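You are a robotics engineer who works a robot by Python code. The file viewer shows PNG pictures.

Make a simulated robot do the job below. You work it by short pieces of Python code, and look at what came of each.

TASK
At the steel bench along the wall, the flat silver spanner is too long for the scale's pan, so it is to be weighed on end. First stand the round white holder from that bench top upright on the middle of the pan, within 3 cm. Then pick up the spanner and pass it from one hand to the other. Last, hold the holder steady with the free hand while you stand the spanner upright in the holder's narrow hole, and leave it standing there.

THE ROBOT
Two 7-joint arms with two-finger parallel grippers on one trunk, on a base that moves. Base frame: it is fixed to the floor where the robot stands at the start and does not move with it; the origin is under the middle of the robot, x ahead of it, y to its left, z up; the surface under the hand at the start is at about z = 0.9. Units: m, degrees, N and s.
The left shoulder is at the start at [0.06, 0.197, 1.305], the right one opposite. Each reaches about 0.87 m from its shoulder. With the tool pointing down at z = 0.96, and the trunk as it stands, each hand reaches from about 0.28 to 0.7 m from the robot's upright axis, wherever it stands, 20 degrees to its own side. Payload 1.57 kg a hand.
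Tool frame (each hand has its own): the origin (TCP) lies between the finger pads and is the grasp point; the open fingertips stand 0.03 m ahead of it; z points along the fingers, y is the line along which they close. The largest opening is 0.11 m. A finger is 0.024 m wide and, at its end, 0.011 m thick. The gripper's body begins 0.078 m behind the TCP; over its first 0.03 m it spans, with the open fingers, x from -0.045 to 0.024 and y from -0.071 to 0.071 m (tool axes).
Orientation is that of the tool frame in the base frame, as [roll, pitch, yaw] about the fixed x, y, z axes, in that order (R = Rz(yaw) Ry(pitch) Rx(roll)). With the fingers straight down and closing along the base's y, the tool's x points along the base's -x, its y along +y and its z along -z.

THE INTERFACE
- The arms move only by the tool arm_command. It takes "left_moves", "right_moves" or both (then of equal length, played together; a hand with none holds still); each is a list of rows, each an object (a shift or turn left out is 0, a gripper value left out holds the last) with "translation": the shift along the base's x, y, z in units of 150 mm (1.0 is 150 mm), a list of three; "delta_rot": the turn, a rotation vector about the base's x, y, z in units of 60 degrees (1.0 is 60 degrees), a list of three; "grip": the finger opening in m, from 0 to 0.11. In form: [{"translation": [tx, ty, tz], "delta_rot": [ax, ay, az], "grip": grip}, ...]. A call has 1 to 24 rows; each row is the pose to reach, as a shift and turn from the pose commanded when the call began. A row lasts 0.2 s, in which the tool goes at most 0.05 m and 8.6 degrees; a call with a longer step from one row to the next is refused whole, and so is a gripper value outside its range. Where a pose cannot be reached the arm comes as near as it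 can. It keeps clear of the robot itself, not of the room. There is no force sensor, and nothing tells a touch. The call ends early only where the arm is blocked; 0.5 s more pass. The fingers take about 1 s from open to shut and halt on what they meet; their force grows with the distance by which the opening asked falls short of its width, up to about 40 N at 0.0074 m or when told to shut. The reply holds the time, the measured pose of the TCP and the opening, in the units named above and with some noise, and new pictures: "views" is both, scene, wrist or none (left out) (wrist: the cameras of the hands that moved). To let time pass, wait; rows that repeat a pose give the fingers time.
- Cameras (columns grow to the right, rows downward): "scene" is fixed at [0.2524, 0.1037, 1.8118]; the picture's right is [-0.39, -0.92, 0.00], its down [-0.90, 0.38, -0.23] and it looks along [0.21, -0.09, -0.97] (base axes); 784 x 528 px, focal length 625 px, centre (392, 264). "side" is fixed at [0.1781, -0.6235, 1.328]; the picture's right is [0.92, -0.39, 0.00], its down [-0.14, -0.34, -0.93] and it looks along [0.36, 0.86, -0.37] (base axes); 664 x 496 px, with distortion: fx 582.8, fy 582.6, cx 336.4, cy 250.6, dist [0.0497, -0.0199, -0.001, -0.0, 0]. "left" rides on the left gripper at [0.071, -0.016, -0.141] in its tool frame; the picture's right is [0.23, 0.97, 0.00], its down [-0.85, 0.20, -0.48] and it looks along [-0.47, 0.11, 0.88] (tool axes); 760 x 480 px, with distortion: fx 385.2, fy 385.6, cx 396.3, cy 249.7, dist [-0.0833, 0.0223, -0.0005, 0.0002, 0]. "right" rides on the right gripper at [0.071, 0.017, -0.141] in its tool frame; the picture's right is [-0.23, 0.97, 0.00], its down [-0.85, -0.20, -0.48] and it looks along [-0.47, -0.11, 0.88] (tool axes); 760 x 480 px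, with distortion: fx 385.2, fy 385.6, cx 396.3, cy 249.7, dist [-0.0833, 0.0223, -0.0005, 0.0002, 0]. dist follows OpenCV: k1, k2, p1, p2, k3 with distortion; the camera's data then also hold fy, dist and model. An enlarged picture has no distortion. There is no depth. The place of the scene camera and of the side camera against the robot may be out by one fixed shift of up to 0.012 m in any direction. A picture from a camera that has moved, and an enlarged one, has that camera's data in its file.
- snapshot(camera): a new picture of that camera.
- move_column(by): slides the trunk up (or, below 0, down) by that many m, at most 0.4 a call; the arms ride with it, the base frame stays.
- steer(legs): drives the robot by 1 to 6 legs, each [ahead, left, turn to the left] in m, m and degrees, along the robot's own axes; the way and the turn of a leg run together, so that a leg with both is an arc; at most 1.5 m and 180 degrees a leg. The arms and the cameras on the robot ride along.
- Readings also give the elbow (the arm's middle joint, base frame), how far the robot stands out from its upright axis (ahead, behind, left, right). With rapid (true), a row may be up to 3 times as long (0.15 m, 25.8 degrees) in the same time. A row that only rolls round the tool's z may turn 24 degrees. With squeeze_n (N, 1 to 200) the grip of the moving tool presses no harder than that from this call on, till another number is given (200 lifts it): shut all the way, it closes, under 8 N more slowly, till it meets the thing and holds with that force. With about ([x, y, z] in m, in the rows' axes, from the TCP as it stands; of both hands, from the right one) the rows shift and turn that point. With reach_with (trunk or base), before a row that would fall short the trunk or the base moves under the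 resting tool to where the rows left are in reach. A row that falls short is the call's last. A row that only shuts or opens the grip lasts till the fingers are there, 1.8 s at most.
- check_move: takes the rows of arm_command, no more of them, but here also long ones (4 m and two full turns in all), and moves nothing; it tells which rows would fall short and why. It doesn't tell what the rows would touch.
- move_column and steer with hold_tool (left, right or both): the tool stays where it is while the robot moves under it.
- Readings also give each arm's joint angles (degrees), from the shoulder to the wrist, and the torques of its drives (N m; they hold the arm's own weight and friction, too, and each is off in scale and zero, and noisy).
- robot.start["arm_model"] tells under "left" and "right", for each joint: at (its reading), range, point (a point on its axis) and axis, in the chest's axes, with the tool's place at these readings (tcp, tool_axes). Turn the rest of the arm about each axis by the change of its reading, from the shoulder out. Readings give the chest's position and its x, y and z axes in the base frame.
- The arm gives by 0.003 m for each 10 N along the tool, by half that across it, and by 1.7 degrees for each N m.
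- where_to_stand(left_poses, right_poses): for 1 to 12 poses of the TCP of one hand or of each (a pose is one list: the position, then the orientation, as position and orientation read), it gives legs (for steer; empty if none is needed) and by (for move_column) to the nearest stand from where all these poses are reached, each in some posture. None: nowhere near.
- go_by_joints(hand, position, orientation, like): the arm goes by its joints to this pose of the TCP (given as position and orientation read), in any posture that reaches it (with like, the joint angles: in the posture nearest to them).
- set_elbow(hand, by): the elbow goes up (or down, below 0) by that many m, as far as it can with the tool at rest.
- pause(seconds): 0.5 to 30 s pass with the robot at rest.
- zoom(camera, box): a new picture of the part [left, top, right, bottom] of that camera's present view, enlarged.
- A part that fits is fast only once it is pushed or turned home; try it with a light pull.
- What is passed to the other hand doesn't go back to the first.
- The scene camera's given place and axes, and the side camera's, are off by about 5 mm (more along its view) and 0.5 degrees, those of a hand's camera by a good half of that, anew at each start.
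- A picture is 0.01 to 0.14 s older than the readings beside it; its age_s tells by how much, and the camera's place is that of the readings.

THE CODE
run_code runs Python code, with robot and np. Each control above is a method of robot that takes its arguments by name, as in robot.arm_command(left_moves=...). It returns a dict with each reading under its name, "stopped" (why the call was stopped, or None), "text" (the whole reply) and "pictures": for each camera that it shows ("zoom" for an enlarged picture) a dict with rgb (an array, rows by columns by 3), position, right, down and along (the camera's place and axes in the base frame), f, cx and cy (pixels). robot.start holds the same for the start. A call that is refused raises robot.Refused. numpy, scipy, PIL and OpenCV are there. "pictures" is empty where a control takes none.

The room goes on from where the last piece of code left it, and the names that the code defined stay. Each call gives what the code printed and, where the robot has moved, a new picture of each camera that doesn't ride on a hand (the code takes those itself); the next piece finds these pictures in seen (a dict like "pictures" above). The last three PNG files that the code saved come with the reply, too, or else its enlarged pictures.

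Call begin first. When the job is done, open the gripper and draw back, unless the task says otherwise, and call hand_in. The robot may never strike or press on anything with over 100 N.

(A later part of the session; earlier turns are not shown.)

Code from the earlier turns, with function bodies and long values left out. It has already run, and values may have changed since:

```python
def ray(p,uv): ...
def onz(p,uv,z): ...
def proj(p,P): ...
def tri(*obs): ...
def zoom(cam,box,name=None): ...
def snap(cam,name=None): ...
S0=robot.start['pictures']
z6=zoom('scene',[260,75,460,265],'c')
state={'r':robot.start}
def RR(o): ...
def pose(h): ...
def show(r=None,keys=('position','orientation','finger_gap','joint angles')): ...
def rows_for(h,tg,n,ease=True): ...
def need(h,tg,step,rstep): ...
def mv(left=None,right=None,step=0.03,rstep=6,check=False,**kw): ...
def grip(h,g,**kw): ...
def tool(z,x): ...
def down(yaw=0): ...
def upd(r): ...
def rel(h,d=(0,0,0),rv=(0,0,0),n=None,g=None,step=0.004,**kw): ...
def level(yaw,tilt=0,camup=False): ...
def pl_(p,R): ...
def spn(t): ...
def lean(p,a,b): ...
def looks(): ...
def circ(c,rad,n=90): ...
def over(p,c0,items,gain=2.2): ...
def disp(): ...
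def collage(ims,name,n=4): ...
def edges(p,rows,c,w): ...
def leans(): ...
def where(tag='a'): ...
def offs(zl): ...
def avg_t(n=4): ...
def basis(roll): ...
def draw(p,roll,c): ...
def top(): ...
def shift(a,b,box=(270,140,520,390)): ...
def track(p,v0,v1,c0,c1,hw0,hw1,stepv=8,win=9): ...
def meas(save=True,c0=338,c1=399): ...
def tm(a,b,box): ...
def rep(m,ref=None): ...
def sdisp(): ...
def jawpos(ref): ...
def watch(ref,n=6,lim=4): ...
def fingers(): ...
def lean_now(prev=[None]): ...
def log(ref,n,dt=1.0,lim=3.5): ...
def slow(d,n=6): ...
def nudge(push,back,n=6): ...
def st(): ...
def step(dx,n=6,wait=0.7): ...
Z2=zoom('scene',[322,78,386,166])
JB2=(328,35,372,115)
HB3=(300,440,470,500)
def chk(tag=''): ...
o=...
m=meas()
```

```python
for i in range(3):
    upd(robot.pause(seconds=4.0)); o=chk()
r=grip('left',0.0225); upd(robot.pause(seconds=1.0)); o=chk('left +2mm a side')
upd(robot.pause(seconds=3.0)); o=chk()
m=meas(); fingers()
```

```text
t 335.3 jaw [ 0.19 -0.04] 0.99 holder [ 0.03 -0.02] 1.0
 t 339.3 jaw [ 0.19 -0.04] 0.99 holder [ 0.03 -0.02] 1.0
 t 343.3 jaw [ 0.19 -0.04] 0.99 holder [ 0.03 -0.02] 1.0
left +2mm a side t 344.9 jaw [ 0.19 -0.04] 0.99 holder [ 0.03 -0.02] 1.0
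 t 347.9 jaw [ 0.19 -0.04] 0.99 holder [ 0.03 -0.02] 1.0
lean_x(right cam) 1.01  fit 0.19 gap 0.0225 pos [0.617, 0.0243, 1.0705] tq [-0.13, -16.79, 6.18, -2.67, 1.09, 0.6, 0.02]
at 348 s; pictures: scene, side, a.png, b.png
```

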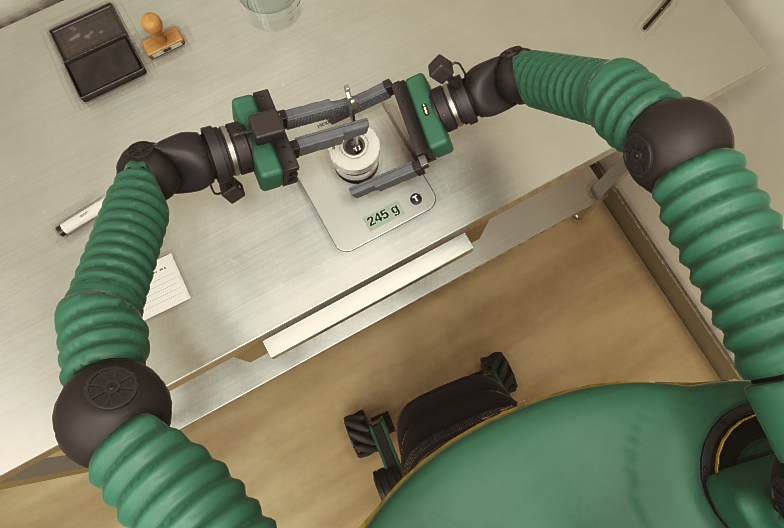

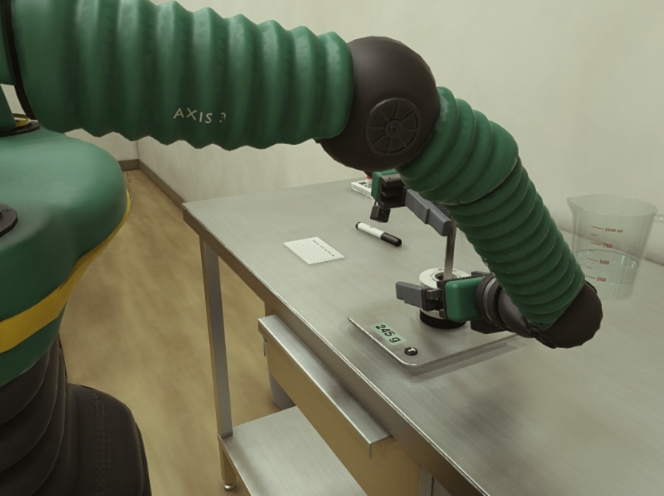

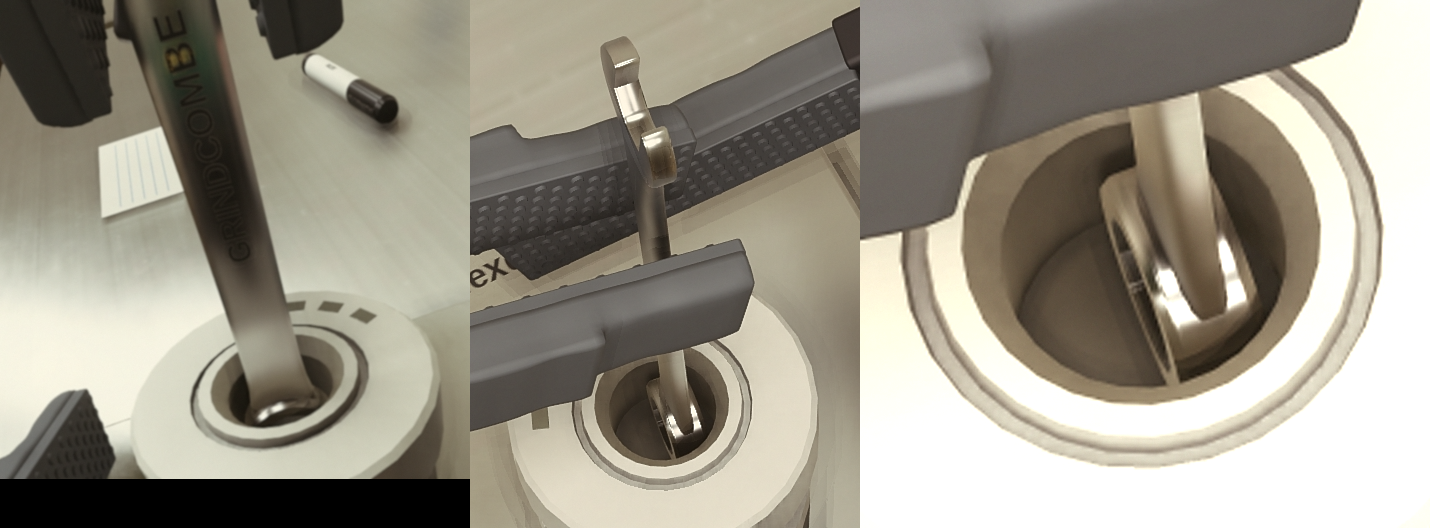

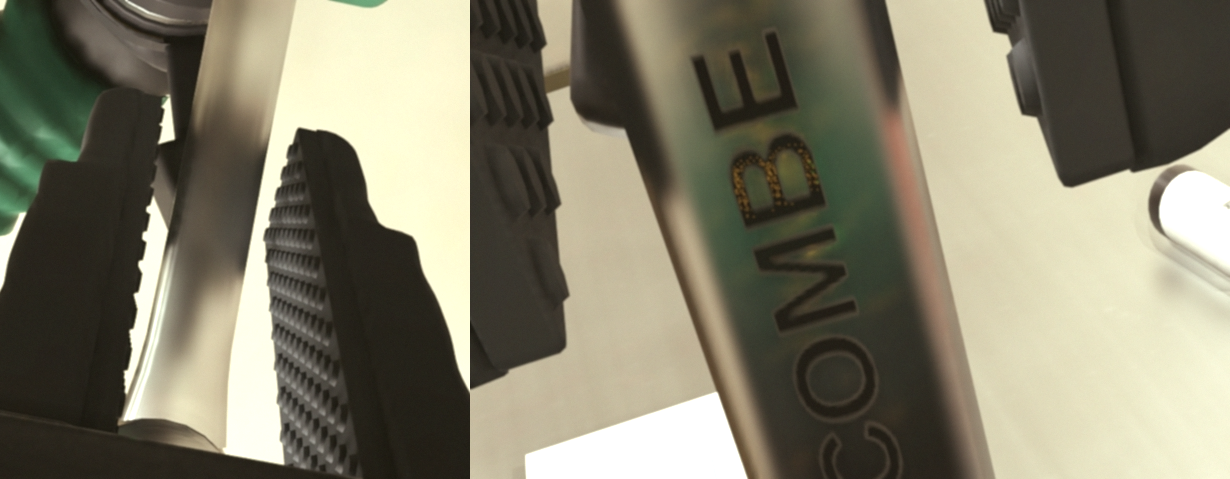

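```python
r=grip('left',0.06); chk('left open')
pR,RRr=pose('right'); r=mv(right=(pR-0.11*RRr.apply([0,0,1]),None,None),step=0.01); chk('right back')
pL,RL=pose('left'); r=mv(left=(pL-0.08*RL.apply([0,0,1]),None,None),step=0.008); chk('left back')
r=mv(left=([0.56,0.22,1.14],None,0.11),right=([0.56,-0.20,1.07],None,None),step=0.015); show(); chk('clear')
```

```text
left open t 348.7 jaw [ 0.2  -0.03] 0.74 holder [ 0.03 -0.01] 0.73
right back t 351.9 jaw [ 0.2  -0.02] 0.73 holder [  63.69 -100.73] 0.76
left back t 354.5 jaw [ 0.19 -0.04] 0.99 holder [ 0.03 -0.02] 0.99
t 357.7 stopped None
  left [0.5588, 0.2188, 1.1397] [174.3, 77.9, 84.3] 0.1099 [52.9, 84.0, 55.4, 61.3, 13.5, 83.8, -117.1]
  right [0.5588, -0.1989, 1.0694] [-179.2, -72.1, 84.4] 0.1102 [27.6, 72.9, 2.4, 68.0, 60.5, 87.7, 36.8]
clear t 357.7 jaw [ 0.19 -0.04] 0.98 holder [ 0.03 -0.02] 0.99
at 358 s; pictures: scene, side, 778_zoom.png, 780_zoom.png, 782_zoom.png
```

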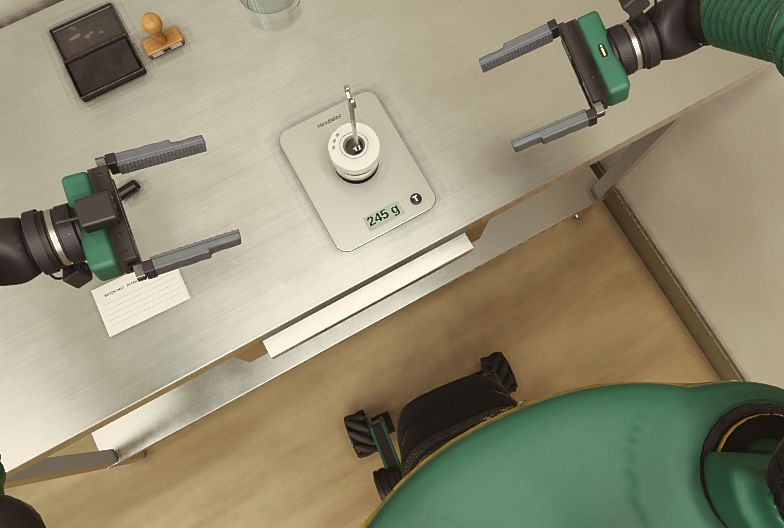

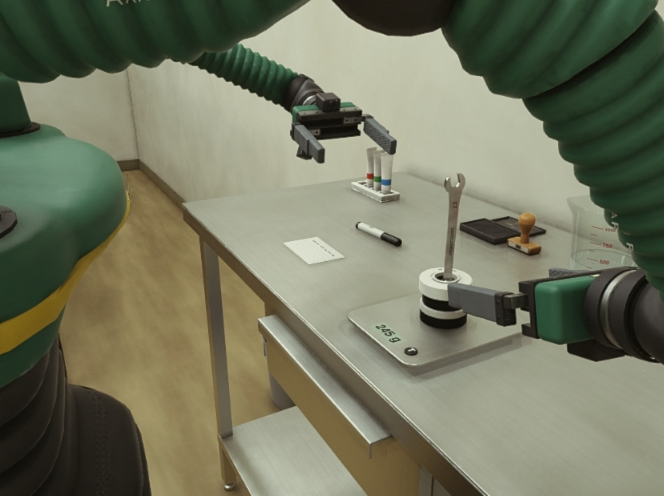

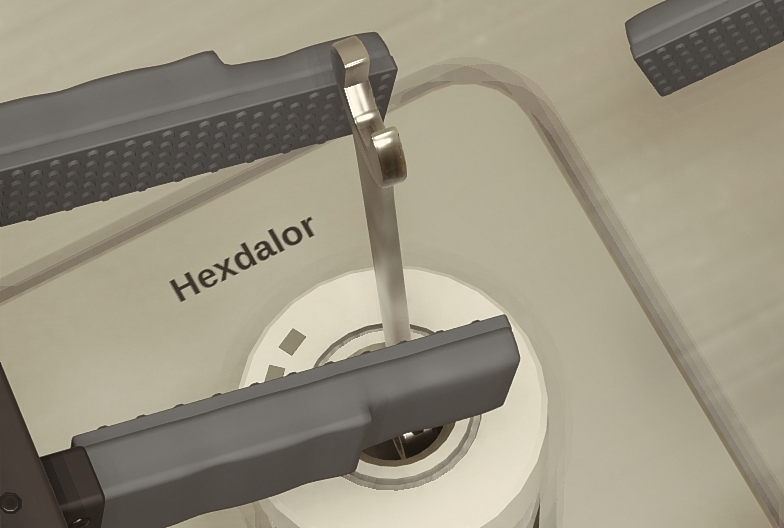

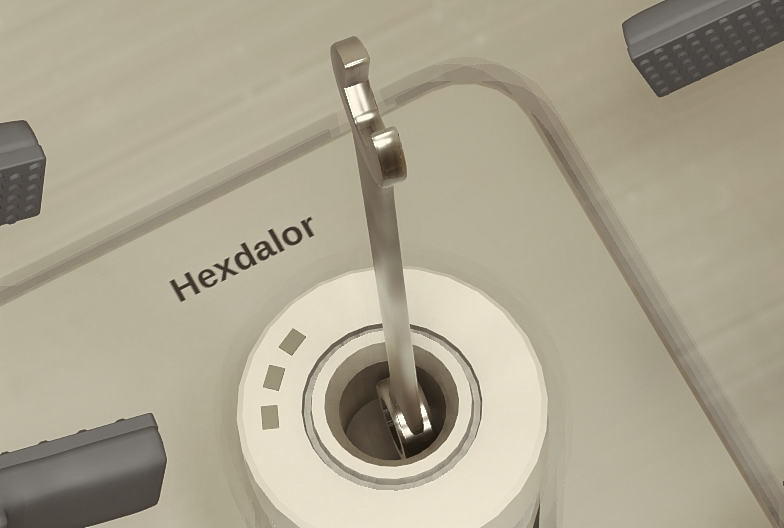

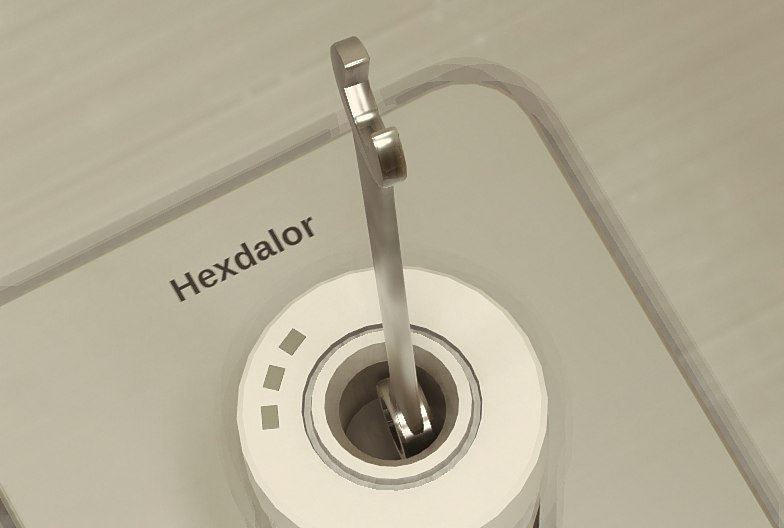

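```python
for i in range(2):
    upd(robot.pause(seconds=30)); chk()
Hf=onz(zoom('scene',[322,78,386,166]),(392,405),0.985)
cs=np.mean([onz(z6,p,0.92) for p in [(175,203),(325,474),(438,62),(598,335),(186,155),(400,48),(372,486),(588,374)]],0)
print('holder',Hf,'pan middle',cs,'offset mm',1000*np.linalg.norm((Hf-cs)[:2]))
sc=snap('scene'); sd=snap('side')
for nm,cam,p,box in (('scale T','scene',sc,(400,185,432,213)),('stamp','scene',sc,(138,8,190,62)),('ink pad','scene',sc,(70,30,146,95)),('beaker','scene',sc,(236,2,306,36)),('marker','side',sd,(352,217,406,250)),('card','side',sd,(280,233,335,244)),('rack','side',sd,(348,165,404,205))):
    s,q=tm(S0[cam],p,box); print(nm,np.round(s,1),round(q,2))
zoom('side',[345,160,545,380],'a')
```

```text
t 387.7 jaw [ 0.19 -0.04] 0.98 holder [ 0.03 -0.02] 0.99
 t 417.7 jaw [ 0.19 -0.04] 0.98 holder [ 0.03 -0.02] 0.99
holder [0.6155 0.0095 0.985 ] pan middle [0.6053 0.0124 0.92  ] offset mm 10.657364978253423
scale T [0. 0.] 0.99
stamp [-0. -0.] 0.99
ink pad [ 0.1 -0. ] 0.95
beaker [ 0. -0.] 1.0
marker [ 0. -0.] 1.0
card [-0.1  0. ] 0.99
rack [-0. -0.] 0.79
at 418 s; pictures: scene, side, a.png
```

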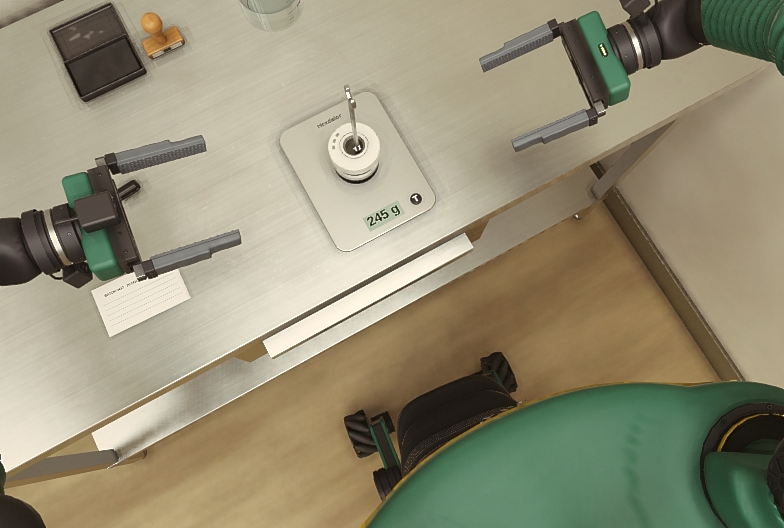

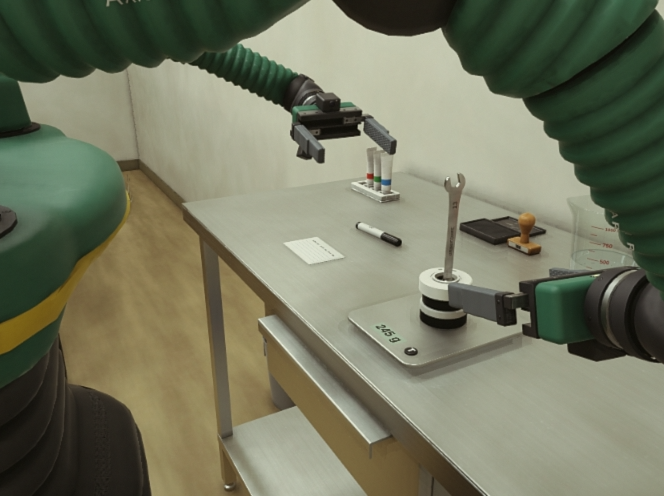

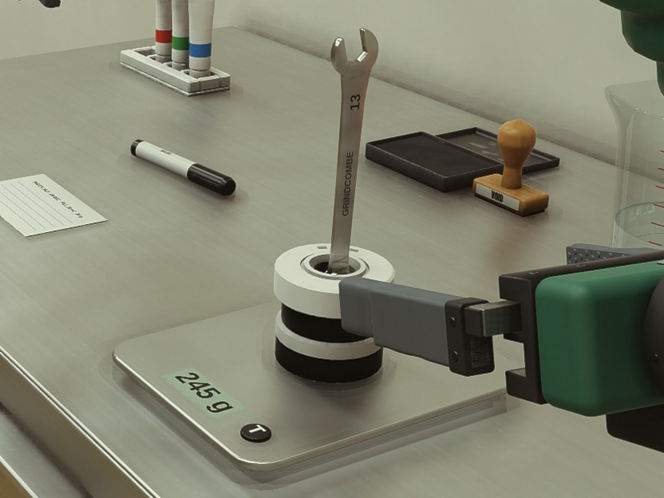

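Request:
hand_in()

```text
Handed in.
```

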